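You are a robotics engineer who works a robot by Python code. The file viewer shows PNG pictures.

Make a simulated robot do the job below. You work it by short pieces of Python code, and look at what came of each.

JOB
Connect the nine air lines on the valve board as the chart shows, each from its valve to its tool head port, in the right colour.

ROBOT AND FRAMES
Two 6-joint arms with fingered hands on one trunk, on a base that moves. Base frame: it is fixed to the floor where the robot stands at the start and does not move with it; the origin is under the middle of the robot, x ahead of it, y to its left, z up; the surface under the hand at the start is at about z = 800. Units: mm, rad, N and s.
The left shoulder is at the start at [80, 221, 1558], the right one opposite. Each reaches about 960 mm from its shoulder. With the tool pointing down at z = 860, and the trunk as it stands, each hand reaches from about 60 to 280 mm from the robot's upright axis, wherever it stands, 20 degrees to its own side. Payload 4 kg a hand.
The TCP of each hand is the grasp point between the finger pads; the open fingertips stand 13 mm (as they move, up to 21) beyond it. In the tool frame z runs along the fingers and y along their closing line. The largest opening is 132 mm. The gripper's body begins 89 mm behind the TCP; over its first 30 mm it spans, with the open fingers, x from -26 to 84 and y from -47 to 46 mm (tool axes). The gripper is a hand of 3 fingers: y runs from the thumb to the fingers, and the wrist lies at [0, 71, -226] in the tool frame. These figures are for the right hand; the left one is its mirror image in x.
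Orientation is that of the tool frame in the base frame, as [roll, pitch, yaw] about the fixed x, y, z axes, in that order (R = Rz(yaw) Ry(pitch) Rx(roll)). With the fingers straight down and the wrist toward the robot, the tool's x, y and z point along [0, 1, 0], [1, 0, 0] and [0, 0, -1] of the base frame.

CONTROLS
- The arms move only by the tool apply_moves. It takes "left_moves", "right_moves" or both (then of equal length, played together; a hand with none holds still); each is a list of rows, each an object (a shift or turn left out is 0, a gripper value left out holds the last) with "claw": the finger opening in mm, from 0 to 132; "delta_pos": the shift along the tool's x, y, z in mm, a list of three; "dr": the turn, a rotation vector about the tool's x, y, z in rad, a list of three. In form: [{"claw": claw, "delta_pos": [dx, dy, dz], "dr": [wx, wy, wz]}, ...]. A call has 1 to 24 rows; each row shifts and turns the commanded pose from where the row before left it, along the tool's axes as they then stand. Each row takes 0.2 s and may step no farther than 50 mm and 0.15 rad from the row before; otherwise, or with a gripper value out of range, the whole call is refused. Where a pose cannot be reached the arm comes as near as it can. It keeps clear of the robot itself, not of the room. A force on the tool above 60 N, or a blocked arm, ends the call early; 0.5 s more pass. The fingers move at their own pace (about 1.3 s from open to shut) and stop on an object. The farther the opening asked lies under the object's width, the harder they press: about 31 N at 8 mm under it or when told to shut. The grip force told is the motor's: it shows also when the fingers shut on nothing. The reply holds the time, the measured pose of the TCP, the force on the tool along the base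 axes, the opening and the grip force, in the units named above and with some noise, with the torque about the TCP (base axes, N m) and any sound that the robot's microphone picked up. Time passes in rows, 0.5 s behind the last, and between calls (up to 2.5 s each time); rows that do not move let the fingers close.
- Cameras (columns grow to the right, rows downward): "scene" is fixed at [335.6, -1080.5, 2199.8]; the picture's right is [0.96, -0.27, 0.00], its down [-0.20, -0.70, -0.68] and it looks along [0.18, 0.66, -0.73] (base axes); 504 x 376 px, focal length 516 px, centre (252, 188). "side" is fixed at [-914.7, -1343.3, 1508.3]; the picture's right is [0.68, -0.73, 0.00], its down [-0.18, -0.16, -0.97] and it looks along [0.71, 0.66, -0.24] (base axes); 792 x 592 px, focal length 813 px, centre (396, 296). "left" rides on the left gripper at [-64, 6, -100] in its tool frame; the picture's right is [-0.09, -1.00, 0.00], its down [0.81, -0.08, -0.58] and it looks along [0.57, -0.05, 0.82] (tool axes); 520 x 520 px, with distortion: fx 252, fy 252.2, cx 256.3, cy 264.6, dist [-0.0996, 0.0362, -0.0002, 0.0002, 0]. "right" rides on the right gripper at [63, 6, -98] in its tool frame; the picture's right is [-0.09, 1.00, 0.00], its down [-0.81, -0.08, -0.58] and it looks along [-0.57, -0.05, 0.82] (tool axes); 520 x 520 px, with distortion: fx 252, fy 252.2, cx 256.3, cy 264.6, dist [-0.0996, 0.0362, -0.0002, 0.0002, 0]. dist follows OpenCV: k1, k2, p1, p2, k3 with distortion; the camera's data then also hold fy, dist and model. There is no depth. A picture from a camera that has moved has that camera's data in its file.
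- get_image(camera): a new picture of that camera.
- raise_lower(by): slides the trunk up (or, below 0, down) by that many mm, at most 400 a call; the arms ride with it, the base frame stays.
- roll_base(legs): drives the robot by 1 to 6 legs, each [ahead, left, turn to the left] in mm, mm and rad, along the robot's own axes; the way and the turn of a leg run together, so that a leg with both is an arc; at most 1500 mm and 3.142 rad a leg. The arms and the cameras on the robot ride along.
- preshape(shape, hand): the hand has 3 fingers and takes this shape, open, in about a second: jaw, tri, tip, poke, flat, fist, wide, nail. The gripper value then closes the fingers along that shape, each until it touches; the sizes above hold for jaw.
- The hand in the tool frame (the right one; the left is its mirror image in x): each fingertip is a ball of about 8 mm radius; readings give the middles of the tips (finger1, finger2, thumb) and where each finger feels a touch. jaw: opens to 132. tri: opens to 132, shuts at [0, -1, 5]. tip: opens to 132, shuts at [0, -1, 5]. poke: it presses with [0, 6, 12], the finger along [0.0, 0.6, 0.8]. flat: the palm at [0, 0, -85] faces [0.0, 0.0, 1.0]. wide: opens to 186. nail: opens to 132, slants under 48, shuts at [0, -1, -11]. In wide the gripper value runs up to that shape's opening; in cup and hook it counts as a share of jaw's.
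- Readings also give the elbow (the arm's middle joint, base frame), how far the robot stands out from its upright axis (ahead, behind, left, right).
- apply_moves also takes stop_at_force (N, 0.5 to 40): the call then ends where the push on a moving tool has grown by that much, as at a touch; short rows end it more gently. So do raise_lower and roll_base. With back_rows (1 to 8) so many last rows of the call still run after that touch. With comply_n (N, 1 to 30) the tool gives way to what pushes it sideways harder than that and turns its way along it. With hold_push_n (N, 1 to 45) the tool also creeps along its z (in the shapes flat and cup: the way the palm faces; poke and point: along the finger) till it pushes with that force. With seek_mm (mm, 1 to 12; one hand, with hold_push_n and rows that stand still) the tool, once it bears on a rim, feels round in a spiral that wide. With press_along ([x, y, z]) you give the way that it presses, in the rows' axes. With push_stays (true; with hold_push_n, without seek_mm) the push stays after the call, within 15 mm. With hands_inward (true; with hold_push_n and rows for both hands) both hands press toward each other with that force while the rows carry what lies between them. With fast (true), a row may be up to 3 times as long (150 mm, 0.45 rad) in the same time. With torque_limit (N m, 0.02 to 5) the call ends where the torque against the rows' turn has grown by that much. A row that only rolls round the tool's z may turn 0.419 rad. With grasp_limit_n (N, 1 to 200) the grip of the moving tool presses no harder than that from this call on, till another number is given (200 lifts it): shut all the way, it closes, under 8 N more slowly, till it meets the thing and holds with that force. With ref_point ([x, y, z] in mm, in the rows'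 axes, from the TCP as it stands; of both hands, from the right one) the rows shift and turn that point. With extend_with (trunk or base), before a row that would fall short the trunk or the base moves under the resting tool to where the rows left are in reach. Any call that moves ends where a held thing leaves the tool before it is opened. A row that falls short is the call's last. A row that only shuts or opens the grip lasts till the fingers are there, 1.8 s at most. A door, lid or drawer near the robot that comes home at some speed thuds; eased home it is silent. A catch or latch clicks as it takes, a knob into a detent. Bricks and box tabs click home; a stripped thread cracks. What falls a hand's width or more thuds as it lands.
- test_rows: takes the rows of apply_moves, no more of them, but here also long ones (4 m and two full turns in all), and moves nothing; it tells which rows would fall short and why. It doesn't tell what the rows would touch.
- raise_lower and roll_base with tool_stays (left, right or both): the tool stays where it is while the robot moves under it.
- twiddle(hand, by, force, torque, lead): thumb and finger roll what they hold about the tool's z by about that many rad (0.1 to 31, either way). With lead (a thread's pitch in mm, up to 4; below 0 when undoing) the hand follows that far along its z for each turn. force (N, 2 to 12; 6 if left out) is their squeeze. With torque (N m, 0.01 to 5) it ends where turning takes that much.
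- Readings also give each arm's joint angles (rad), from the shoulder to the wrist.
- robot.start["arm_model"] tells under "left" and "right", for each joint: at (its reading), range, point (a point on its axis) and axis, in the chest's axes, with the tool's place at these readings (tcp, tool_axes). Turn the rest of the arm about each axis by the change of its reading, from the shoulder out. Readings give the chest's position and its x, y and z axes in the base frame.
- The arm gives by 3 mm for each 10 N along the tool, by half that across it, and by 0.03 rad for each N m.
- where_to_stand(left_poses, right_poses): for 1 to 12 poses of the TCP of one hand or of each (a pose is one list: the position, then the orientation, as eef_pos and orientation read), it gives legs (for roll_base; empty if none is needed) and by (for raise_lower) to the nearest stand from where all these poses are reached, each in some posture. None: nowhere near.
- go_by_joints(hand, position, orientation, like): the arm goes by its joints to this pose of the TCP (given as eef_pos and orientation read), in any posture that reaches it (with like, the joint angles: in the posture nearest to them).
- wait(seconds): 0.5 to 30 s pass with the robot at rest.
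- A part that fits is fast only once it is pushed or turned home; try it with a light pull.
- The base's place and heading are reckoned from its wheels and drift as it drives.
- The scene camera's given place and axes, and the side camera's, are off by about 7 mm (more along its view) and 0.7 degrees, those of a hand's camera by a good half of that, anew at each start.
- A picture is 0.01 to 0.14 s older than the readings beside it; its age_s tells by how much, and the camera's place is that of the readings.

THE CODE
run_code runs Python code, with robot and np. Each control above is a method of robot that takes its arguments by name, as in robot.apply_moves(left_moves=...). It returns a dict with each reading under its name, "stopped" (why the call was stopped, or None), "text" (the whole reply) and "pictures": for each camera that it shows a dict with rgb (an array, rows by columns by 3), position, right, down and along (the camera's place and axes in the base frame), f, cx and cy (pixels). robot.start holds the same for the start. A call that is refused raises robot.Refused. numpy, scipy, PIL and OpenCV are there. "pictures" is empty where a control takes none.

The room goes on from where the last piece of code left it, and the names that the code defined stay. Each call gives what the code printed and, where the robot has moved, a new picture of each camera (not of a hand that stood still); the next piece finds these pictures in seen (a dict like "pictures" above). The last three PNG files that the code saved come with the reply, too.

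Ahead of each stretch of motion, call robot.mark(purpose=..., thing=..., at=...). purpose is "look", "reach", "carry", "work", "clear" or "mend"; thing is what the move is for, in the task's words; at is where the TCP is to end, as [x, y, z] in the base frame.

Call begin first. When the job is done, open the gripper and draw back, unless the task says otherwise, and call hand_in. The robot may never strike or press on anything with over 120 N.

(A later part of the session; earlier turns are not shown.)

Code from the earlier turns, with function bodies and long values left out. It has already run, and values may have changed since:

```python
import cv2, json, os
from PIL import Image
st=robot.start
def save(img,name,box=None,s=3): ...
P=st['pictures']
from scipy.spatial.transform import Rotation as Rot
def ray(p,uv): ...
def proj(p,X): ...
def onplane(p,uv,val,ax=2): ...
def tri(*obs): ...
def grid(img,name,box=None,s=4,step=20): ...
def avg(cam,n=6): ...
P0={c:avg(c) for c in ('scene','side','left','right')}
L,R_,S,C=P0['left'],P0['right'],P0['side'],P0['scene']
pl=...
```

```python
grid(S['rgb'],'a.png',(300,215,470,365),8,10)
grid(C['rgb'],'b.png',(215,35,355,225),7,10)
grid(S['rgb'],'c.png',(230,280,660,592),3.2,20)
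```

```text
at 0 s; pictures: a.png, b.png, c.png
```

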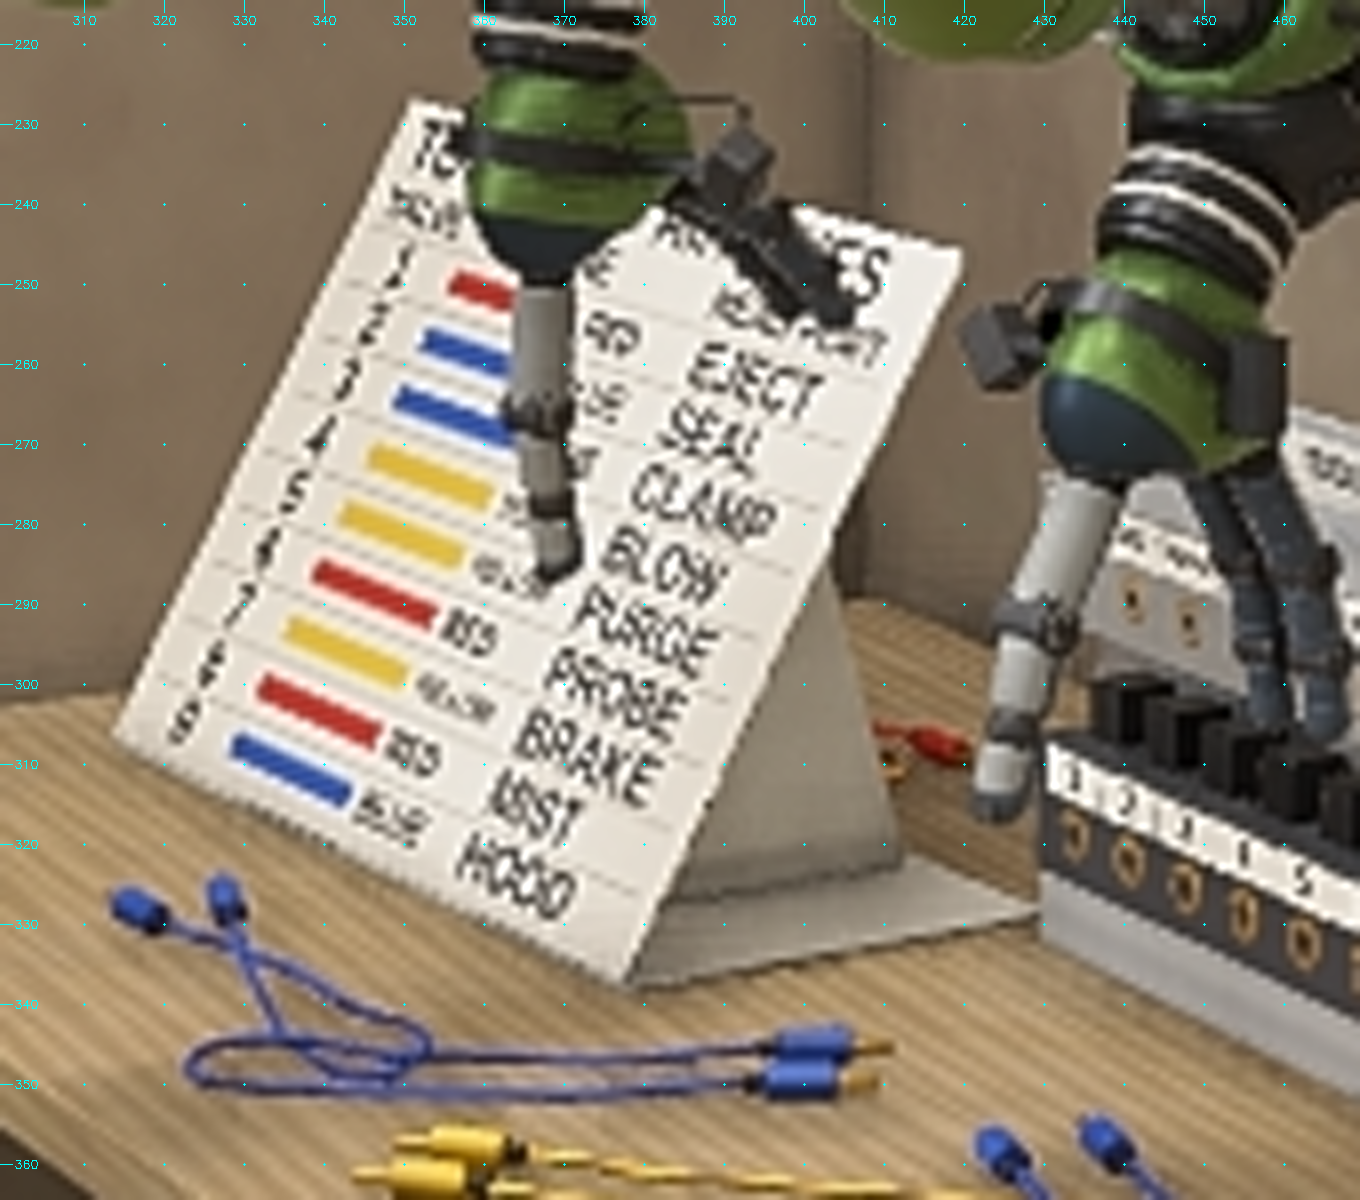

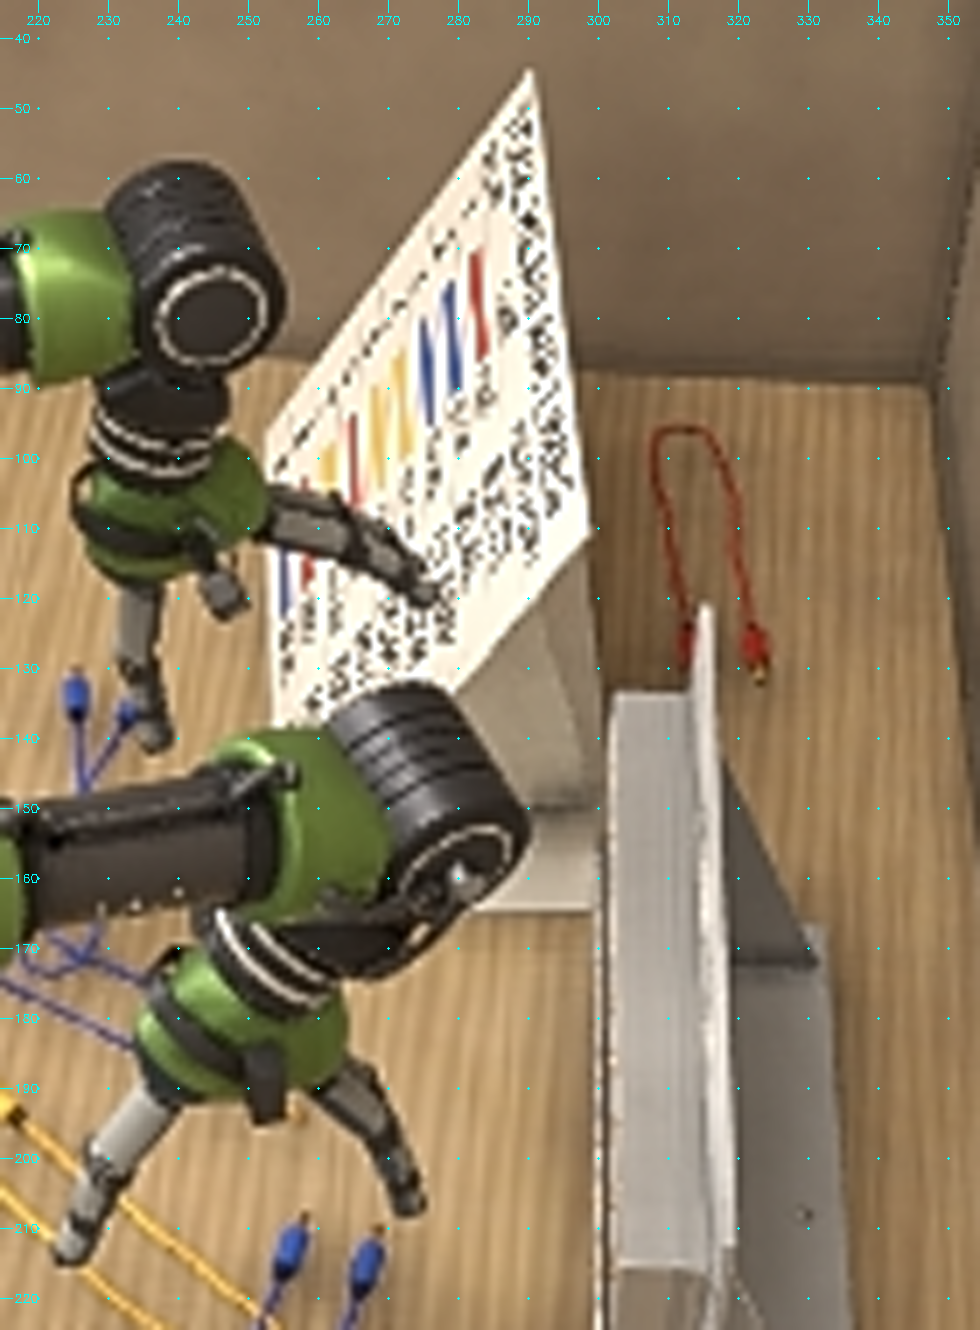

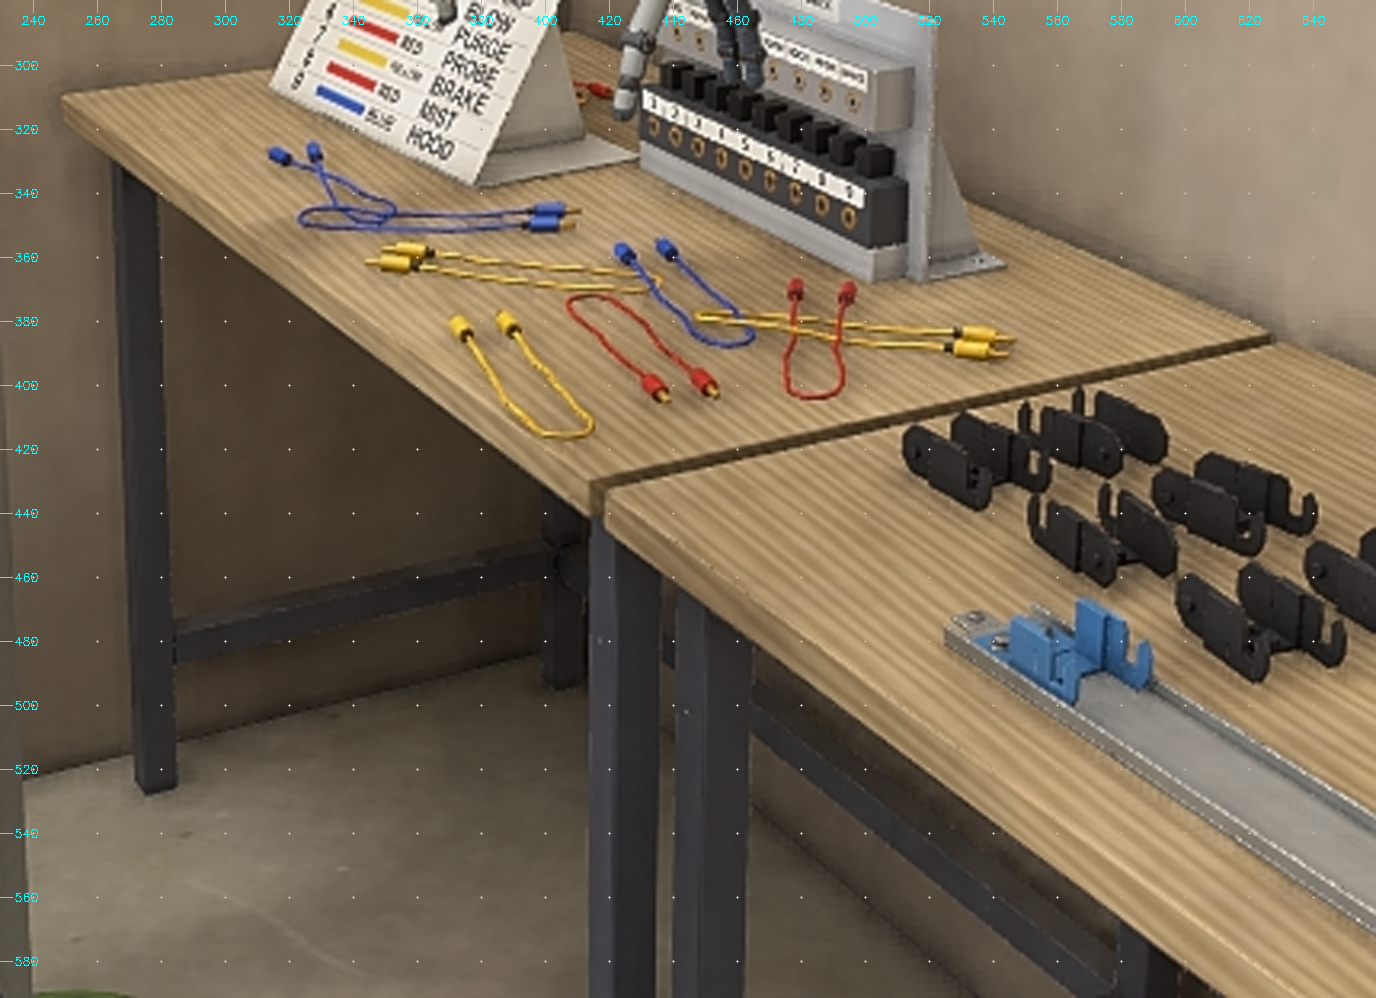

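```python
from scipy.optimize import least_squares
def Rof(o): return Rot.from_euler('xyz',o).as_matrix()
def corr(p,x):
    B=np.stack([p['right'],p['down'],p['along']],1); U,_,Vt=np.linalg.svd(B); B=U@Vt
    q=dict(p); q['position']=np.array(p['position'])+B@x[:3]; B2=B@Rot.from_rotvec(x[3:6]).as_matrix()
    q['right'],q['down'],q['along']=B2.T; return q
OB={
'Y1a':dict(right=(81.7,97.7),scene=(193.7,232.7),side=(373.6,381.6)),'Y1b':dict(right=(119.7,115.3),scene=(204.7,235.3),side=(388.2,380.2)),
'R1a':dict(right=(150.7,256.3),scene=(208.3,278.6),side=(434,399.6)),'R1b':dict(right=(177,265),scene=(219.8,281),side=(449,398.4)),
'B1a':dict(right=(312,25),scene=(256,213),side=(424.3,358.6)),'B1b':dict(right=(349.5,48),scene=(266.8,215.5),side=(437.6,357)),
'R2a':dict(right=(331.3,200.3),scene=(277,248.2),side=(478,370.2)),'R2b':dict(right=(346.7,225.5),scene=(286.7,255.3),side=(494.4,371)),
'Y2a':dict(right=(311.3,310.7),scene=(289,296.6),side=(533.4,389)),'Y2b':dict(right=(331.7,303.3),scene=(297.3,290),side=(535.8,383.8)),
'Y3a':dict(scene=(205.6,196.6),side=(353.4,362)),'Y3b':dict(scene=(213.3,191.2),side=(357.8,357.6)),
'B2a':dict(left=(367.3,105.7),side=(401.2,345.2)),'B2b':dict(left=(414,80.5),side=(399.6,349.6)),
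'B3a':dict(left=(322,318.7),side=(327.6,327.2),scene=(232.7,136.5)),'B3b':dict(left=(336.7,333),side=(316.8,328.2),scene=(225.3,133.5)),
'R3b':dict(scene=(322.3,126.5),side=(416.8,307.6)),'R3a':dict(scene=(312.8,126)),
'v1':dict(left=(210.5,104.7),side=(433.7,319)),'v2':dict(left=(220.7,64.5),side=(440.5,322)),'v3':dict(left=(233,16),side=(447.7,325.3)),
'v4':dict(side=(455,329)),'v5':dict(side=(462.3,332.3)),
'v6':dict(right=(503,64.5),side=(470,335.7)),'v7':dict(right=(464,122.5),side=(478,339.5)),'v8':dict(right=(436.7,167.3),side=(486.2,343.3)),'v9':dict(side=(494.5,347.3)),
'u1':dict(left=(137,104)),'u2':dict(left=(141.3,46),side=(441,289.5)),'u3':dict(side=(448,292.3)),'u6':dict(side=(471,301.3)),'u7':dict(side=(479,304.5)),'u8':dict(side=(487.2,308)),'u9':dict(right=(483,258.5),side=(496,311.3)),
'cTL':dict(scene=(290,44),side=(350.7,226.7)),'cTR':dict(scene=(298.7,111),side=(419.7,246)),
'cBR':dict(left=(328.5,205),side=(377.5,337.3)),'cBL':dict(left=(240,361),side=(313.3,306.5),scene=(252.3,96.7)),'cback':dict(left=(209,139),side=(430,328.5)),
'tFR':dict(right=(87.5,291),scene=(166.5,308.5),side=(415,430)),'tBR':dict(scene=(372,320.5),side=(627,384)),'tFL':dict(left=(292,421),side=(249,309)),'tBL':dict(scene=(347.5,89),side=(408,289)),
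'bTR':dict(scene=(318.5,212.5),side=(521.5,286)),'bTL':dict(scene=(315.3,121)),
'ublkTR':dict(scene=(302.3,215.5),side=(503,301.5)),'ublkBR':dict(scene=(301.7,226.3),side=(503,320.5)),
'rthumb':dict(scene=(224.7,212.7),side=(424.3,314.5)),'lthumb':dict(scene=(236.5,139.5),side=(368.5,284.5)),
}
del OB['bTL']
cams=['scene','side','left','right']
socks=[k for k in OB if k[0] in 'uv' and len(k)==2]
plugs=[k for k in OB if k[0] in 'RYB']
free=[k for k in OB if k not in socks]
X0={k:(tri(*[(P0[c],uv) for c,uv in OB[k].items()])[0] if len(OB[k])>1 else onplane(P0[list(OB[k])[0]],list(OB[k].values())[0],808)) for k in free}
known={'rthumb':np.array(st['right_eef_pos'])+Rof(st['right_orientation'])@np.array([0,-75,4.]),'lthumb':np.array(st['left_eef_pos'])+Rof(st['left_orientation'])@np.array([0,-75,4.])}
def sockpos(b,k):
    i=int(k[1])-5; t=np.array([-np.sin(b[2]),np.cos(b[2]),0])
    return np.array([b[0],b[1],b[4] if k[0]=='v' else b[5]])-t*i*b[3]
def res(x):
    cs={c:corr(P0[c],x[6*i:6*i+6]) for i,c in enumerate(cams)}
    b=x[24:30]; zt=x[30]; X=dict(zip(free,x[31:].reshape(-1,3)))
    for k in socks: X[k]=sockpos(b,k)
    r=[]
    for k,o in OB.items():
        for c,uv in o.items(): r+=list((proj(cs[c],X[k])-uv)/(0.6 if c in('scene','side') else 0.8))
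    for i,c in enumerate(cams):
        s=1 if i<2 else .55
        r+=list(x[6*i:6*i+3]/(np.array([5,5,9])*s))+list(x[6*i+3:6*i+6]/(0.009*s))
    for k in plugs: r.append((X[k][2]-zt-8)/0.7)
    for k in('tFR','tBR','tFL','tBL'): r.append((X[k][2]-zt)/1)
    for k in known: r+=list((X[k]-known[k])/2)
    r.append((zt-800)/5)
    return np.array(r)
x0=np.r_[np.zeros(24),[825,20,-.33,39,858,955,800],np.concatenate([X0[k] for k in free])]
sol=least_squares(res,x0,loss='soft_l1',x_scale='jac'); x=sol.x
print(sol.cost,len(sol.fun))
CX={c:x[6*i:6*i+6].copy() for i,c in enumerate(cams)}
for c in cams: print(c,CX[c][:3],np.degrees(CX[c][3:]))
BRD=x[24:30].copy(); print('board',BRD,np.degrees(BRD[2]),'zt',x[30])
XP=dict(zip(free,x[31:].reshape(-1,3)))
nn=np.array([np.cos(BRD[2]),np.sin(BRD[2]),0]); tt=np.array([-nn[1],nn[0],0])
for k in free: print(k,XP[k].round(1),'n,t',round(XP[k]@nn),round(XP[k]@tt),{c:(proj(corr(P0[c],CX[c]),XP[k])-uv).round(1).tolist() for c,uv in OB[k].items()})
for k in socks: X=sockpos(BRD,k); print(k,X.round(1),round(X@nn),round(X@tt),{c:(proj(corr(P0[c],CX[c]),X)-uv).round(1).tolist() for c,uv in OB[k].items()})
```

```text
19.096426974880565 255
scene [1.924 4.312 4.383] [-0.481  0.541 -0.587]
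side [ 2.603  0.596 -1.52 ] [-0.085  0.111 -0.24 ]
left [ 0.125 -0.428  3.894] [ 0.139 -0.059  0.153]
right [  2.557   3.49  -11.952] [-0.219 -0.532  0.115]
board [835.377  20.483  -0.333  39.824 852.428 951.818] -19.055090313351666 zt 801.7269192977107
Y1a [454.6  -1.6 809.8] n,t 430 147 {'right': [-0.1, -0.0], 'scene': [0.0, -0.1], 'side': [0.1, 0.2]}
Y1b [487.1 -21.3 809.8] n,t 467 139 {'right': [0.0, -0.0], 'scene': [-0.3, -0.2], 'side': [0.2, 0.2]}
R1a [ 463.  -192.2  810. ] n,t 500 -30 {'right': [-0.1, -0.3], 'scene': [-0.0, -0.0], 'side': [0.2, 0.4]}
R1b [ 495.9 -210.5  809.8] n,t 537 -37 {'right': [-0.1, -0.2], 'scene': [0.0, 0.1], 'side': [0.1, -0.0]}
B1a [680.7  27.5 809.7] n,t 634 248 {'right': [0.0, -0.0], 'scene': [-0.1, -0.0], 'side': [0.1, -0.1]}
B1b [714.6   8.8 809.7] n,t 673 242 {'right': [-0.0, 0.1], 'scene': [-0.1, -0.5], 'side': [0.1, 0.2]}
R2a [ 706.1 -135.7  809.6] n,t 712 102 {'right': [0.1, 0.1], 'scene': [-0.2, -0.0], 'side': [0.1, -0.2]}
R2b [ 728.2 -171.3  809.7] n,t 744 76 {'right': [0.2, 0.2], 'scene': [-0.1, -0.0], 'side': [-0.2, 0.1]}
Y2a [ 687.  -319.5  809.8] n,t 754 -78 {'right': [0.0, -0.1], 'scene': [-0.1, 0.1], 'side': [0.1, -0.0]}
Y2b [ 718.9 -305.2  810.1] n,t 779 -54 {'right': [0.2, -0.4], 'scene': [-0.1, 0.3], 'side': [-0.0, 0.4]}
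Y3a [527.5 146.6 809.7] n,t 451 311 {'scene': [0.1, 0.2], 'side': [-0.1, -0.1]}
Y3b [560.6 164.3 809.8] n,t 476 338 {'scene': [0.3, 0.3], 'side': [-0.3, 0.0]}
B2a [727.3 154.7 809.7] n,t 637 384 {'left': [0.1, 0.1], 'side': [0.3, -0.1]}
B2b [693.3 130.5 809.7] n,t 613 350 {'left': [0.0, 0.0], 'side': [0.1, -0.1]}
B3a [704.  442.5 809.8] n,t 521 648 {'left': [0.3, -0.3], 'side': [-0.2, 0.1], 'scene': [0.5, -1.2]}
B3b [675.5 459.8 809.7] n,t 488 655 {'left': [-0.1, 0.0], 'side': [-0.1, -0.1], 'scene': [0.0, 0.3]}
R3b [1071.7  401.7  809.8] n,t 882 730 {'scene': [0.2, 0.1], 'side': [-0.2, 0.0]}
R3a [1034.6  415.5  809.7] n,t 842 731 {'scene': [0.0, 0.0]}
cTL [ 990.1  633.  1067.9] n,t 729 922 {'scene': [0.1, 0.1], 'side': [-0.1, -0.1]}
cTR [ 885.1  226.8 1066.7] n,t 763 503 {'scene': [-0.3, -0.4], 'side': [0.3, 0.2]}
cBR [741.4 264.9 806.8] n,t 614 492 {'left': [-0.1, -0.1], 'side': [-0.2, -0.0]}
cBL [844.4 667.8 808.8] n,t 580 907 {'left': [-0.4, -0.4], 'side': [-0.2, -0.2], 'scene': [-0.5, 0.1]}
cback [925.7 216.7 805.1] n,t 804 507 {'left': [0.1, 0.1], 'side': [0.2, -0.1]}
tFR [ 322.4 -256.7  798.7] n,t 389 -137 {'right': [-0.8, 0.6], 'scene': [0.9, 0.1], 'side': [-0.1, -0.5]}
tBR [ 902.2 -456.5  801.4] n,t 1002 -137 {'scene': [-0.1, 0.1], 'side': [0.1, -0.5]}
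tFL [687.3 814.2 801.8] n,t 384 994 {'left': [-0.1, 0.1], 'side': [0.0, 0.2]}
tBL [1276.8  625.3  801.7] n,t 1003 1008 {'scene': [-0.2, -0.1], 'side': [0.2, -0.0]}
bTR [ 806.  -192.3 1026.9] n,t 825 81 {'scene': [-0.0, -0.0], 'side': [0.0, 0.0]}
ublkTR [ 770.4 -160.8  986.7] n,t 781 100 {'scene': [0.1, 0.1], 'side': [-0.1, -0.1]}
ublkBR [ 772.5 -161.9  935.3] n,t 783 99 {'scene': [0.0, 0.0], 'side': [-0.0, -0.0]}
rthumb [546.4 -86.  982. ] n,t 545 97 {'scene': [0.2, 0.2], 'side': [0.0, -0.1]}
lthumb [663.  222.2 987.9] n,t 554 426 {'scene': [0.1, -0.0], 'side': [0.2, -0.1]}
v1 [887.4 171.  852.4] 783 451 {'left': [-0.0, 0.0], 'side': [-0.1, -0.2]}
v2 [874.4 133.4 852.4] 783 412 {'left': [0.1, 0.3], 'side': [-0.0, 0.0]}
v3 [861.4  95.8 852.4] 783 372 {'left': [0.1, -0.1], 'side': [-0.2, 0.0]}
v4 [848.4  58.1 852.4] 783 332 {'side': [-0.2, -0.3]}
v5 [835.4  20.5 852.4] 783 292 {'side': [-0.0, -0.0]}
v6 [822.4 -17.2 852.4] 783 252 {'right': [-0.4, 0.0], 'side': [-0.0, 0.2]}
v7 [809.4 -54.8 852.4] 783 212 {'right': [0.4, 0.3], 'side': [-0.1, 0.1]}
v8 [796.4 -92.4 852.4] 783 173 {'right': [0.4, 0.3], 'side': [-0.1, 0.1]}
v9 [ 783.4 -130.1  852.4] 783 133 {'side': [0.0, 0.1]}
u1 [887.4 171.  951.8] 783 451 {'left': [-0.1, -0.1]}
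u2 [874.4 133.4 951.8] 783 412 {'left': [-0.1, 0.0], 'side': [0.1, -0.1]}
u3 [861.4  95.8 951.8] 783 372 {'side': [0.2, -0.1]}
u6 [822.4 -17.2 951.8] 783 252 {'side': [-0.1, 0.1]}
u7 [809.4 -54.8 951.8] 783 212 {'side': [-0.0, 0.1]}
u8 [796.4 -92.4 951.8] 783 173 {'side': [0.0, -0.0]}
u9 [ 783.4 -130.1  951.8] 783 133 {'right': [-0.0, -0.2], 'side': [-0.2, 0.1]}
at 0 s; pictures: none, as the robot has not moved
```

```python
Pc={c:corr(P0[c],CX[c]) for c in cams}
Tb=np.stack([nn,tt,[0,0,1]],1)  # table frame -> base
def W(p): return Tb@np.asarray(p,float)
def Tf(p): return np.asarray(p,float)@Tb
zc=809.7
def g(u,v): return np.array([(u+.5)/3.5-.5,(v+.5)/3.5-.5])
for nm,pts in {'B1b':[(1293,36),(1257,108),(1196,228),(1180,262)],'Y1a':[(291,229),(290,291),(283,399),(282,422)],'R2a':[(1233,652),(1195,677),(1128,727),(1111,739)]}.items():
    X=[onplane(Pc['right'],g(*p),zc) for p in pts]; print(nm,[round(np.linalg.norm(X[i]-X[i+1]),1) for i in range(3)],np.degrees(np.arctan2(*Tf(X[0]-X[3])[1::-1])))
for nm,a,b in [('B1b',(1201,155),(1250,182)),('Y1a',(257,345),(317,348))]:
    o,d1=ray(Pc['right'],g(*a));o,d2=ray(Pc['right'],g(*b)); print(nm,'dia',np.linalg.norm(np.cross(d1,d2))*np.linalg.norm(XP[nm]-o))
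# line length from Y1
pts=[(282,422),(278,600),(258,750),(270,880),(295,922),(340,935),(365,910),(380,760),(394,680),(395,600),(409,478)]
X=np.array([onplane(Pc['right'],g(*p),804) for p in pts]); print('len',np.linalg.norm(np.diff(X,axis=0),axis=1).sum())
grid(C['rgb'],'a.png',(0,150,200,376),5,20)
grid(S['rgb'],'b.png',(70,0,500,330),3,20)
```

```text
B1b [np.float64(13.8), np.float64(26.6), np.float64(8.1)] 79.71613895896634
Y1a [np.float64(14.5), np.float64(28.5), np.float64(6.5)] 78.64596184586662
R2a [np.float64(14.3), np.float64(27.2), np.float64(7.0)] 54.028298236666764
B1b dia 14.314878236942358
Y1a dia 14.71533277543863
len 418.24255373519054
at 0 s; pictures: a.png, b.png
```

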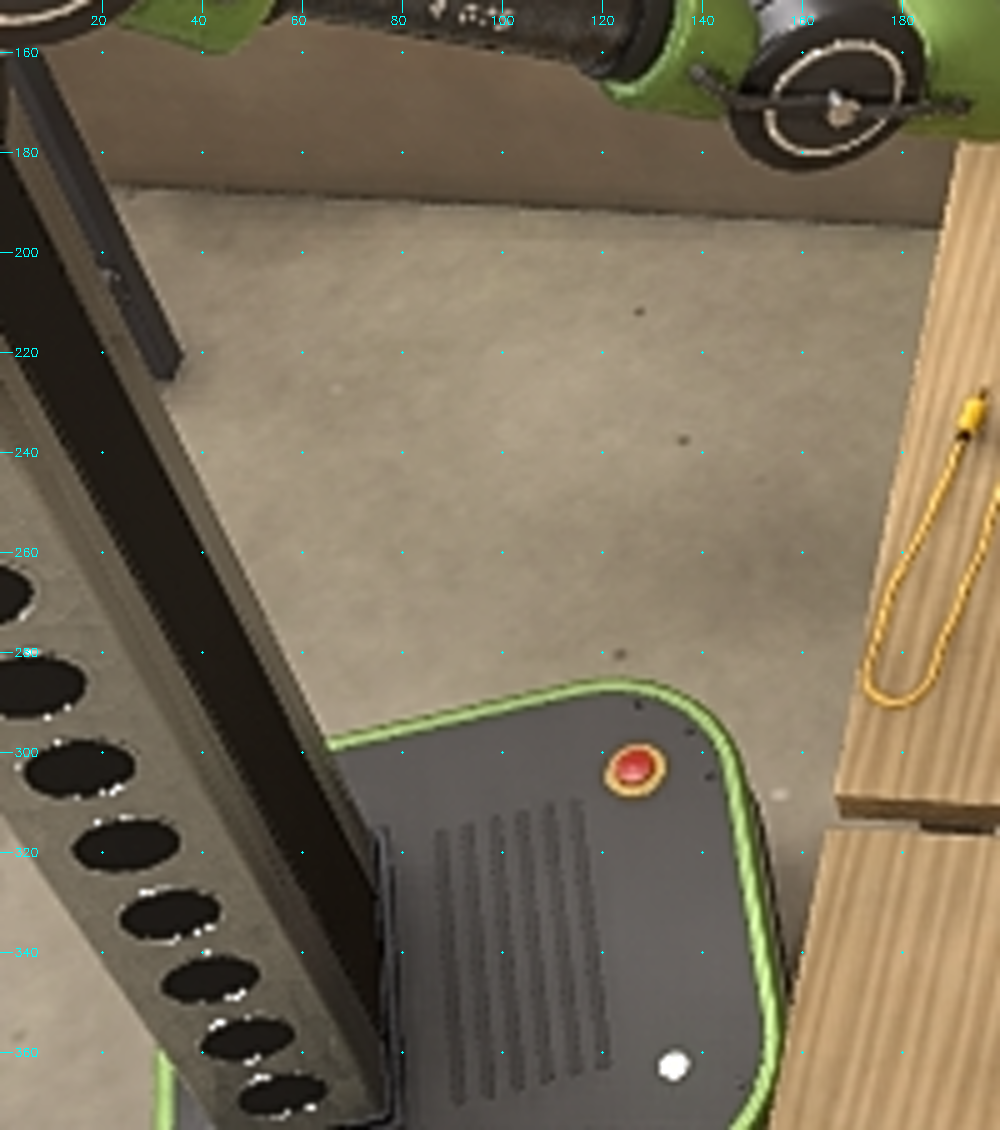

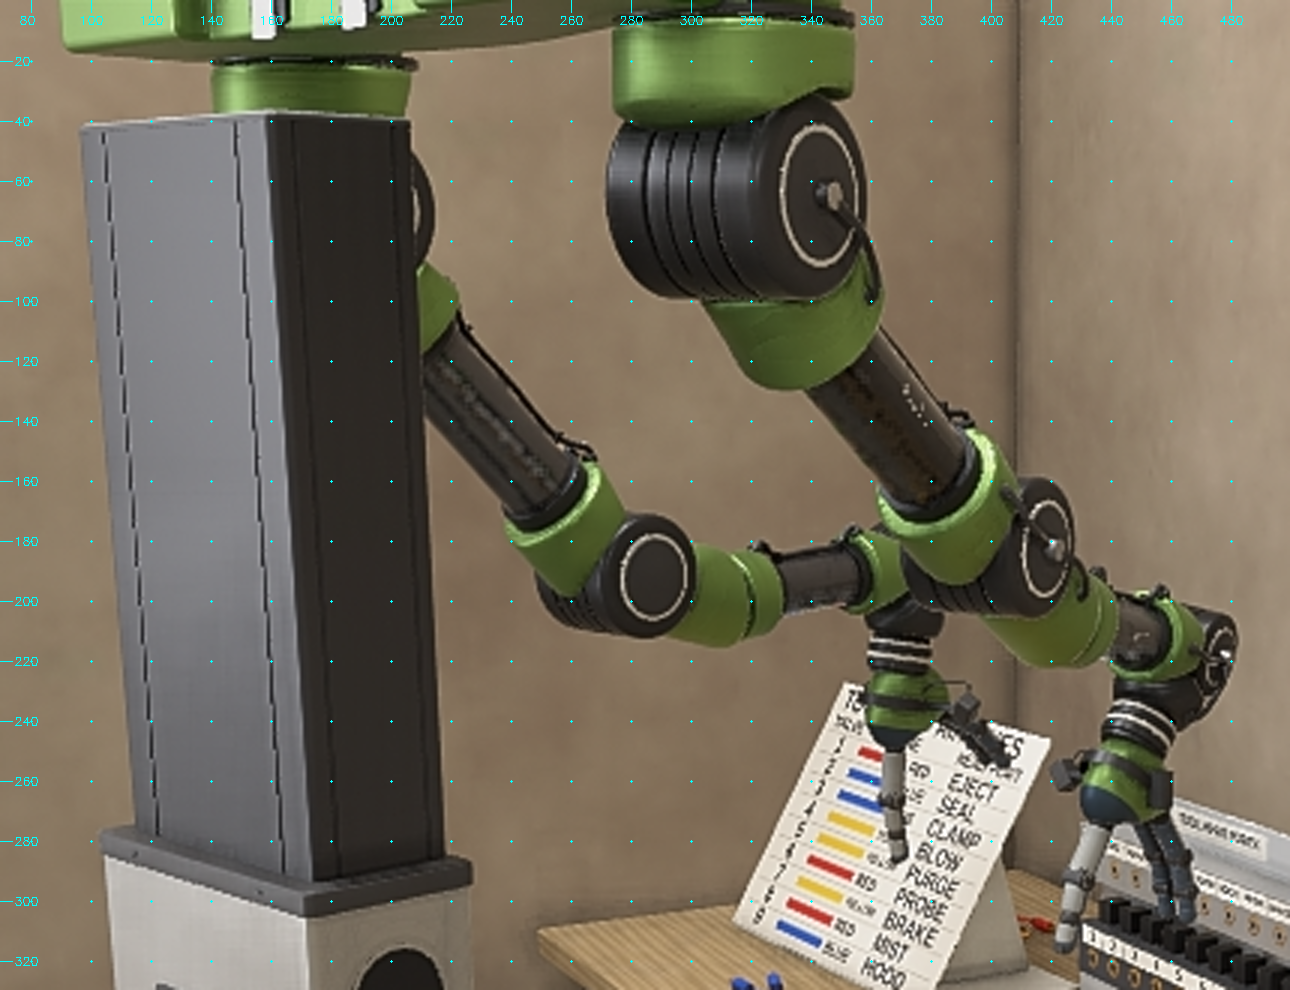

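```python
for z in(150,250): print(z,[onplane(Pc['scene'],uv,z).round() for uv in[(66,299),(120,286),(147,310),(155,358),(77,316),(77,373),(32,365)]])
print('wall left',[Tf(onplane(Pc['scene'],uv,0)).round() for uv in[(30,187),(186,195)]],'other leg',Tf(onplane(Pc['scene'],(33,225),0)).round())
print('legs',[Tf(onplane(Pc['side'],uv,0)).round() for uv in[(277,527),(407,495)]])
for v,us in [(296,(105,171,227))]:
    for u in us: 
        o,d=ray(Pc['side'],(u,v)); print(u,[(o+d*(y-o[1])/d[1]).round() for y in(-100,100)])
AM=st['arm_model']
JI=[0,1,3,4,5,6]
def fk(h,q,full=False):
    m=AM[h]; Rm=np.eye(3); p=np.zeros(3); pts=[];axs=[]
    for j in JI:
        a=np.array(m['axis'][j]);a=a/np.linalg.norm(a); c=np.array(m['point'][j])
        pts.append(Rm@c+p); axs.append(Rm@a)
        Rj=Rot.from_rotvec(a*(q[j]-m['at'][j])).as_matrix()
        p=p+Rm@(c-Rj@c); Rm=Rm@Rj
    T=Rm@np.array(m['tcp'])+p; A=Rm@np.array(m['tool_axes']).T
    return (T,A,np.array(pts),np.array(axs)) if full else (T,A)
for h in('left','right'):
    T,A,pts,axs=fk(h,st[h+'_joint angles'],True)
    print(h,np.array(st['chest position'])+np.array(st['chest axes']).T@T,st[h+'_eef_pos'])
    T,A,pts,axs=fk(h,np.zeros(7),True); print(T,A,pts,axs,sep='\n')
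grid(S['rgb'],'b.png',(0,250,480,592),2.5,20)
```

```text
150 [array([-113.,  292.,  150.]), array([126., 298., 150.]), array([228., 143., 150.]), array([230., -86., 150.]), array([-70., 194., 150.]), array([-82., -67., 150.]), array([-256.,   15.,  150.])]
250 [array([-91., 225., 250.]), array([136., 230., 250.]), array([233.,  83., 250.]), array([ 235., -135.,  250.]), array([-50., 131., 250.]), array([ -62., -116.,  250.]), array([-227.,  -38.,  250.])]
wall left [array([-693., 1027.,    0.]), array([ 208., 1031.,    0.])] other leg [-580.  756.    0.]
legs [array([439., 944.,   0.]), array([967., 939.,   0.])]
105 [array([-282., -100., 1179.]), array([-181.,  100., 1127.])]
171 [array([-159., -100., 1157.]), array([ -38.,  100., 1101.])]
227 [array([ -40., -100., 1136.]), array([ 100.,  100., 1076.])]
left [ 722.511  220.758 1030.144] [728.0, 221.6, 1027.8]
[ 168.514  220.632 -934.378]
[[ 0.     0.764  0.646]
 [ 1.    -0.     0.   ]
 [ 0.     0.646 -0.764]]
[[  73.8    220.2    104.1  ]
 [  74.2    220.2      0.5  ]
 [ 113.551  220.339 -374.298]
 [  75.964  220.37  -483.884]
 [  76.835  220.469 -716.435]
 [  77.133  220.57  -786.41 ]]
[[-0.004 -0.     1.   ]
 [ 0.    -1.    -0.   ]
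 [-0.    -1.    -0.   ]
 [-0.004 -0.     1.   ]
 [-0.    -1.    -0.   ]
 [-0.004 -0.     1.   ]]
right [616.301 -86.284 988.253] [622.0, -86.6, 985.8]
[ 168.655 -221.083 -934.653]
[[-0.     0.764  0.646]
 [ 1.    -0.     0.   ]
 [ 0.     0.646 -0.764]]
[[  73.8   -221.5    103.9  ]
 [  74.212 -221.405    0.3  ]
 [ 113.534 -221.295 -374.514]
 [  76.025 -221.293 -484.053]
 [  76.931 -221.115 -716.685]
 [  77.166 -221.095 -786.708]]
[[ 0.004  0.    -1.   ]
 [-0.    -1.    -0.   ]
 [-0.    -1.    -0.   ]
 [ 0.004  0.    -1.   ]
 [ 0.    -1.    -0.   ]
 [ 0.004  0.    -1.   ]]
at 0 s; pictures: b.png
```

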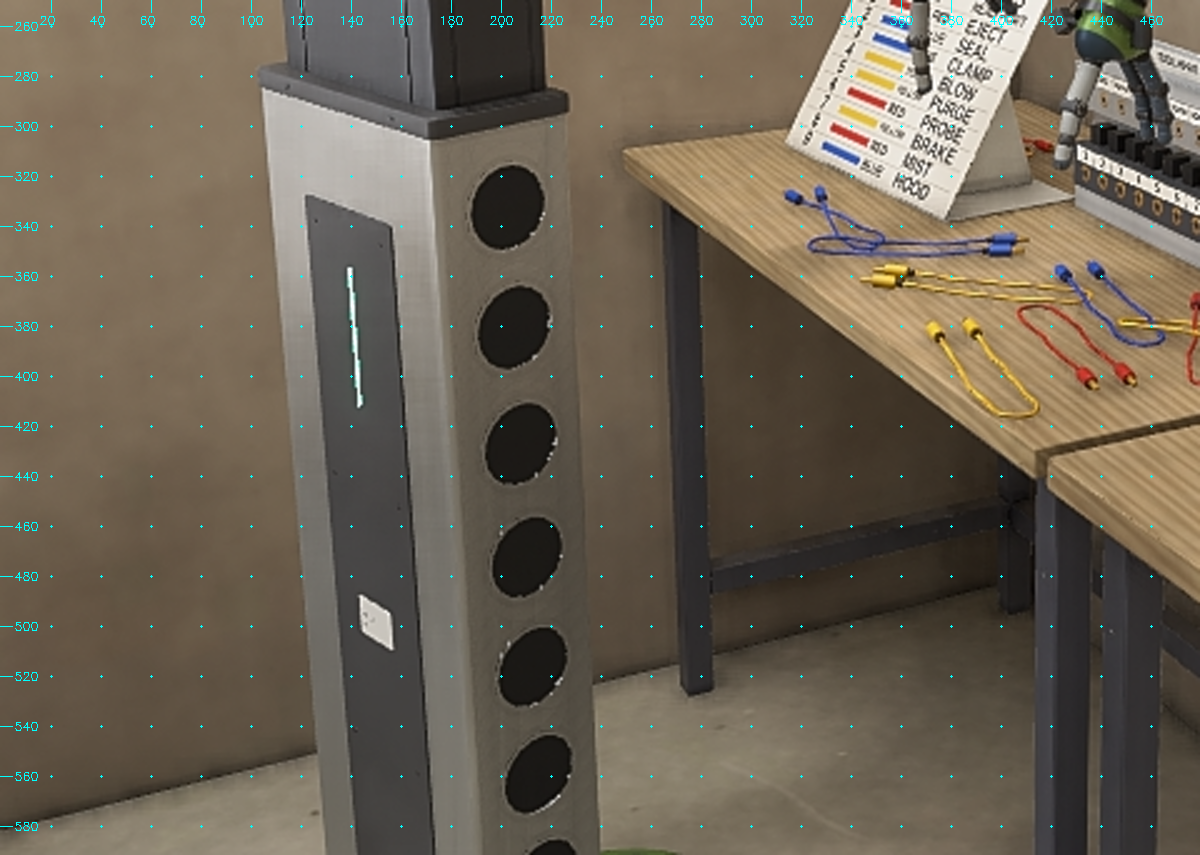

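```python
def toolcam(p,pos,ori):
    Rt=Rof(ori); q={k:p[k] for k in('f','fy','cx','cy','dist')}
    q['position']=Rt.T@(np.array(p['position'])-pos)
    for k in('right','down','along'): q[k]=Rt.T@p[k]
    return q
rs=[robot.get_image(camera='right') for _ in range(8)]
print(rs[0].keys()); print(rs[0]['text'])
TC={}
for h in('left','right'):
    TC[h]=toolcam(st['pictures'][h],np.array(st[h+'_eef_pos']),st[h+'_orientation']); print(h,TC[h])
def sph(p,c,r,n=40):
    d=np.array(c,float)-p['position']; D=np.linalg.norm(d); d/=D
    a=np.cross(d,[0.3,0.5,0.8]);a/=np.linalg.norm(a);b=np.cross(d,a); ph=np.linspace(0,2*np.pi,n)
    cc=p['position']+d*(D-r*r/D); rr=r*np.sqrt(1-(r/D)**2)
    return proj(p,cc+rr*(np.outer(np.cos(ph),a)+np.outer(np.sin(ph),b)))
def overlay(img,curves,name,box=None,s=4):
    if box is None: box=(0,0,img.shape[1],img.shape[0])
    im=cv2.resize(img[box[1]:box[3],box[0]:box[2]],None,fx=s,fy=s,interpolation=cv2.INTER_CUBIC).copy()
    for c,col in curves:
        pts=((np.atleast_2d(c)-box[:2]+.5)*s-.5)
        if len(pts)==1: cv2.circle(im,tuple(int(v) for v in pts[0].round()),2,col,-1)
        else: cv2.polylines(im,[(pts*16).round().astype(np.int32)],False,col,1,cv2.LINE_AA,4)
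    if name: Image.fromarray(im).save(name)
    return im
for h,nm in(('left','a.png'),('right','b.png')):
    cv=[(sph(TC[h],c,8),(0,255,0)) for c in st[h+'_fingertips']]+[(sph(corr(TC[h],CX[h]),c,8),(255,0,255)) for c in st[h+'_fingertips']]
    overlay(P0[h]['rgb'],cv,nm,(40,170,480,340),3.5)
```

```text
dict_keys(['stopped', 'text', 'taken', 'pictures'])
taken
left {'f': 252.0, 'fy': 252.2, 'cx': 256.3, 'cy': 264.6, 'dist': array([-0.1  ,  0.036, -0.   ,  0.   ,  0.   ]), 'position': array([-65.633,   6.439, -98.106]), 'right': array([-0.095, -0.995, -0.001]), 'down': array([ 0.815, -0.077, -0.575]), 'along': array([ 0.572, -0.055,  0.818])}
right {'f': 252.0, 'fy': 252.2, 'cx': 256.3, 'cy': 264.6, 'dist': array([-0.1  ,  0.036, -0.   ,  0.   ,  0.   ]), 'position': array([ 64.501,   4.758, -98.477]), 'right': array([-0.092,  0.996, -0.001]), 'down': array([-0.814, -0.076, -0.576]), 'along': array([-0.573, -0.052,  0.818])}
at 0 s; pictures: a.png, b.png
```

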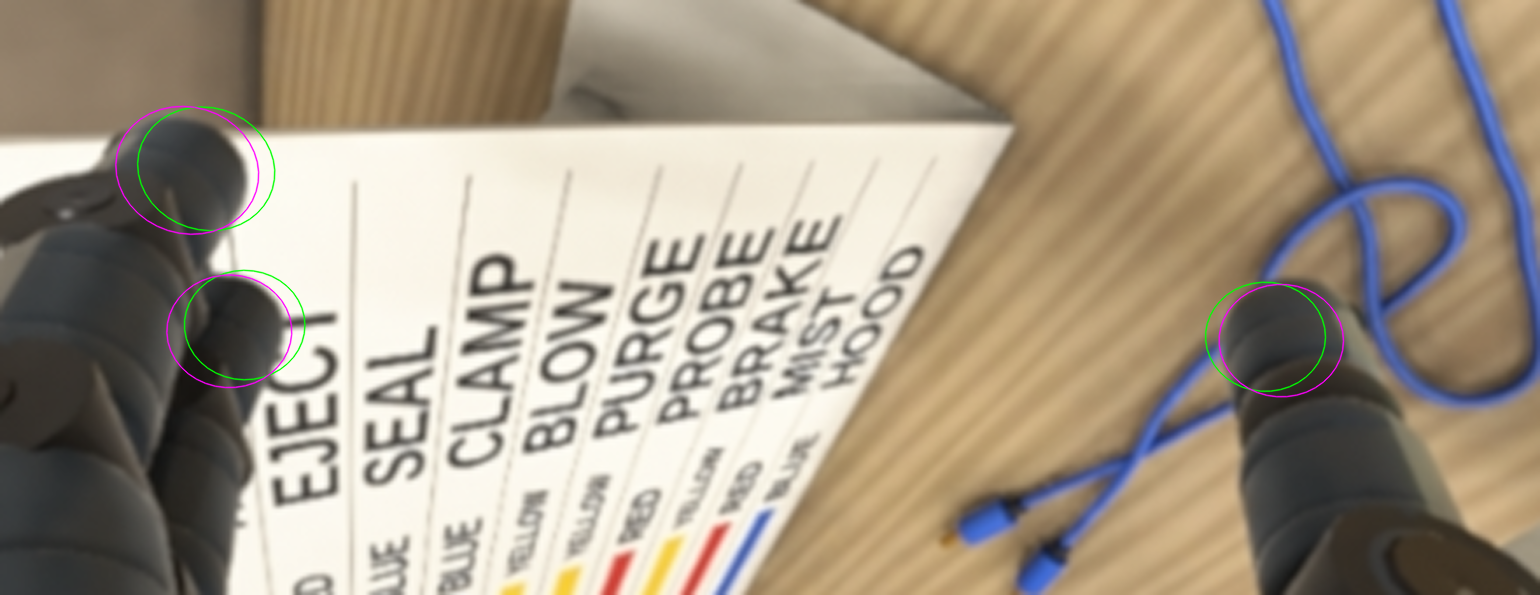

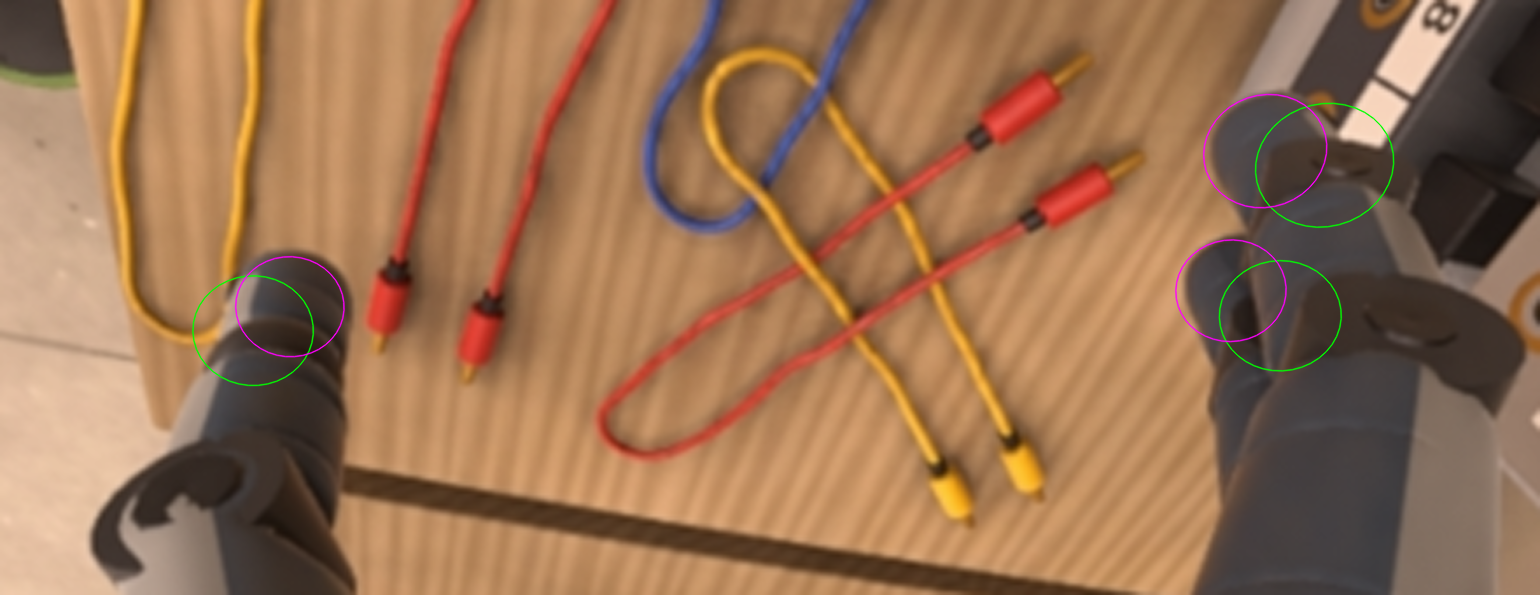

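```python
LO=np.array([r[0] for r in AM['right']['range']]); HI=np.array([r[1] for r in AM['right']['range']])
def Rz(a): c,s=np.cos(a),np.sin(a); return np.array([[c,-s,0],[s,c,0],[0,0,1]])
def Ry(a): c,s=np.cos(a),np.sin(a); return np.array([[c,0,s],[0,1,0],[-s,0,c]])
A0=np.array([[0,0.764,0.646],[1,0,0],[0,0.646,-0.764]]); A0=Ry(0.0037)@A0; U_,_,V_=np.linalg.svd(A0); A0=U_@V_
WR=np.array([0,70.7,-225.7])
L1=np.hypot(39.3,374.8); a1=np.arctan2(39.3+1.4,374.8); L2=np.hypot(36.7,342.2); a2=np.arctan2(-36.7+1.3,342.2)
def ik(h,pos,Rm,stand):
    # stand=(x,y,heading,chest z) in the same frame as pos
    Rb=Rz(stand[2]); p=Rb.T@(np.array(pos)-[stand[0],stand[1],stand[3]])-[4+3.5,0,-2]; A=Rb.T@Rm
    sg=1 if h=='left' else -1
    w=p+A@WR-[74,220.8*sg,0]; az=np.arctan2(w[1],w[0]); r=np.hypot(w[0],w[1]); D=np.hypot(r,w[2])
    if D>L1+L2-.01: return []
    e=np.arccos((D*D-L1*L1-L2*L2)/(2*L1*L2)); b=np.arctan2(r,-w[2])-np.arctan2(L2*np.sin(e),L1+L2*np.cos(e))
    q2=b-a1; q4=(b+e-a2)-q2
    M=(Rz(az)@Ry(-(q2+q4))).T@A@A0.T  # = Rz(s q5) Ry(-q6) Rz(s q7)
    out=[]
    for f in(1,-1):
        be=f*np.arccos(np.clip(M[2,2],-1,1)); al=np.arctan2(f*M[1,2],f*M[0,2]); ga=np.arctan2(f*M[2,1],-f*M[2,0])
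        out.append(np.array([sg*az,q2,0,q4,al,-be,ga]))
    return out
for h in('left','right'): print(ik(h,st[h+'_eef_pos'],Rof(st[h+'_orientation']),(1.7,-1.5,0.001,1558.2)),st[h+'_joint angles'])
def margin(q):
    m=np.minimum(q-LO,HI-q); m[2]=9; m[3]=min(q[3]-0.35,HI[3]-q[3]); return m.min()
def gR(h,phi,th,side=1):
    d=np.array([np.cos(phi),np.sin(phi),0]);k=np.array([0,0,1.])
    z=np.sin(th)*d-np.cos(th)*k; c=-(np.cos(th)*d+np.sin(th)*k)*side
    x=c if h=='right' else -c
    return np.stack([x,np.cross(z,x),z],1)
D=np.radians
PL={'Y1':(467,139,79+19*0),'R1':(537,-37,-100),'B1':(673,242,80),'R2':(712,102,54),'Y2':(754,-78,-45),'Y3':(476,338,135),'B2':(613,350,-35),'B3':(488,655,90)}
for stand in[(200,260,0,1450),(230,260,0,1480),(180,260,0,1420)]:
    print(stand)
    for h in('right','left'):
        for k,(n_,t_,ph) in list(PL.items())+[('v1',(761,451,0)),('v5',(761,292,0)),('v9',(761,133,0)),('u1',(761,451,0)),('u9',(761,133,0))]:
            z={'v':852,'u':952}.get(k[0],812)
            qs=ik(h,(n_,t_,z),gR(h,D(ph),D(12)),stand)
            print(' ',h,k,[(q.round(2).tolist(),round(margin(q),2)) for q in qs if margin(q)>-.2])
    break
```

```text
[array([ 0.003,  0.636,  0.   ,  0.982, -0.001, -1.817, -0.005]), array([0.003, 0.636, 0.   , 0.982, 3.141, 1.817, 3.137])] [0.0, 0.639, 0.0, 0.99, 0.0, -1.826, 0.0]
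[array([-0.218,  0.822,  0.   ,  0.497, -0.154, -2.003, -0.234]), array([-0.218,  0.822,  0.   ,  0.497,  2.988,  2.003,  2.907])] [-0.218, 0.81, 0.0, 0.536, 0.155, -2.025, 0.237]
(200, 260, 0, 1450)
  right Y1 [([-0.56, -0.68, 0.0, 2.06, 0.47, -0.79, 2.08], np.float64(0.47)), ([-0.56, -0.68, 0.0, 2.06, -2.67, 0.79, -1.06], np.float64(0.19))]
  right R1 []
  right B1 [([-0.49, -0.07, 0.0, 1.63, 0.35, -0.91, 2.27], np.float64(0.73)), ([-0.49, -0.07, 0.0, 1.63, -2.79, 0.91, -0.87], np.float64(0.07))]
  right R2 [([-0.19, -0.08, 0.0, 1.64, 0.45, -0.97, 2.1], np.float64(0.9)), ([-0.19, -0.08, 0.0, 1.64, -2.69, 0.97, -1.04], np.float64(0.17))]
  right Y2 [([0.07, 0.31, 0.0, 1.15, 0.65, -1.79, 0.82], np.float64(0.21)), ([0.07, 0.31, 0.0, 1.15, -2.49, 1.79, -2.32], np.float64(0.21))]
  right Y3 [([-0.88, -0.27, 0.0, 1.82, -0.13, -0.83, 3.02], np.float64(-0.02)), ([-0.88, -0.27, 0.0, 1.82, 3.01, 0.83, -0.12], np.float64(-0.15))]
  right B2 [([-0.87, 0.4, 0.0, 1.02, 0.25, -2.1, 0.06], np.float64(-0.09)), ([-0.87, 0.4, 0.0, 1.02, -2.89, 2.1, -3.08], np.float64(-0.09))]
  right B3 [([-1.34, 0.75, 0.0, 0.42, 0.8, -0.96, 1.32], np.float64(0.07)), ([-1.34, 0.75, 0.0, 0.42, -2.34, 0.96, -1.82], np.float64(0.07))]
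  right v1 []
  right v5 [([-0.64, 0.45, 0.0, 1.06, 0.67, -1.78, 0.91], np.float64(0.22)), ([-0.64, 0.45, 0.0, 1.06, -2.47, 1.78, -2.24], np.float64(0.22))]
  right v9 [([-0.36, 0.21, 0.0, 1.41, 0.72, -1.69, 1.2], np.float64(0.32)), ([-0.36, 0.21, 0.0, 1.41, -2.42, 1.69, -1.95], np.float64(0.32))]
  right u1 [([-0.84, 0.85, 0.0, 0.65, 0.62, -1.89, 0.74], np.float64(0.11)), ([-0.84, 0.85, 0.0, 0.65, -2.53, 1.89, -2.41], np.float64(0.11))]
  right u9 [([-0.36, 0.24, 0.0, 1.67, 0.77, -1.9, 1.39], np.float64(0.11)), ([-0.36, 0.24, 0.0, 1.67, -2.37, 1.9, -1.75], np.float64(0.11))]
  left Y1 [([-1.02, 0.25, 0.0, 1.24, 0.43, -2.08, 1.0], np.float64(-0.08)), ([-1.02, 0.25, 0.0, 1.24, -2.71, 2.08, -2.14], np.float64(-0.08))]
  left R1 [([-1.17, 0.34, 0.0, 1.11, -0.58, -0.97, -1.85], np.float64(0.7)), ([-1.17, 0.34, 0.0, 1.11, 2.56, 0.97, 1.29], np.float64(0.3))]
  left B1 [([-0.58, 0.5, 0.0, 0.87, 0.12, -2.08, 0.5], np.float64(-0.07)), ([-0.58, 0.5, 0.0, 0.87, -3.02, 2.08, -2.64], np.float64(-0.16))]
  left R2 []
  left Y2 []
  left Y3 [([-0.43, -0.21, 0.0, 1.76, 0.63, -1.94, 1.41], np.float64(0.06)), ([-0.43, -0.21, 0.0, 1.76, -2.52, 1.94, -1.74], np.float64(0.06))]
  left B2 [([-0.57, -0.22, 0.0, 1.77, -0.71, -1.37, -1.46], np.float64(0.63)), ([-0.57, -0.22, 0.0, 1.77, 2.44, 1.37, 1.69], np.float64(0.43))]
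  left B3 [([0.43, -0.21, 0.0, 1.76, -0.5, -2.1, -0.49], np.float64(-0.1)), ([0.43, -0.21, 0.0, 1.76, 2.64, 2.1, 2.65], np.float64(-0.1))]
  left v1 [([-0.23, 0.16, 0.0, 1.48, -0.72, -1.61, -1.31], np.float64(0.39)), ([-0.23, 0.16, 0.0, 1.48, 2.42, 1.61, 1.83], np.float64(0.39))]
  left v5 [([-0.54, 0.34, 0.0, 1.24, -0.7, -1.77, -1.03], np.float64(0.24)), ([-0.54, 0.34, 0.0, 1.24, 2.44, 1.77, 2.12], np.float64(0.24))]
  left v9 [([-0.77, 0.73, 0.0, 0.57, -0.62, -1.7, -0.68], np.float64(0.22)), ([-0.77, 0.73, 0.0, 0.57, 2.53, 1.7, 2.46], np.float64(0.22))]
  left u1 [([-0.23, 0.19, 0.0, 1.73, -0.75, -1.82, -1.5], np.float64(0.18)), ([-0.23, 0.19, 0.0, 1.73, 2.39, 1.82, 1.64], np.float64(0.18))]
  left u9 [([-0.77, 0.64, 0.0, 1.03, -0.68, -1.99, -0.91], np.float64(0.02)), ([-0.77, 0.64, 0.0, 1.03, 2.46, 1.99, 2.23], np.float64(0.02))]
at 0 s; pictures: none, as the robot has not moved
```

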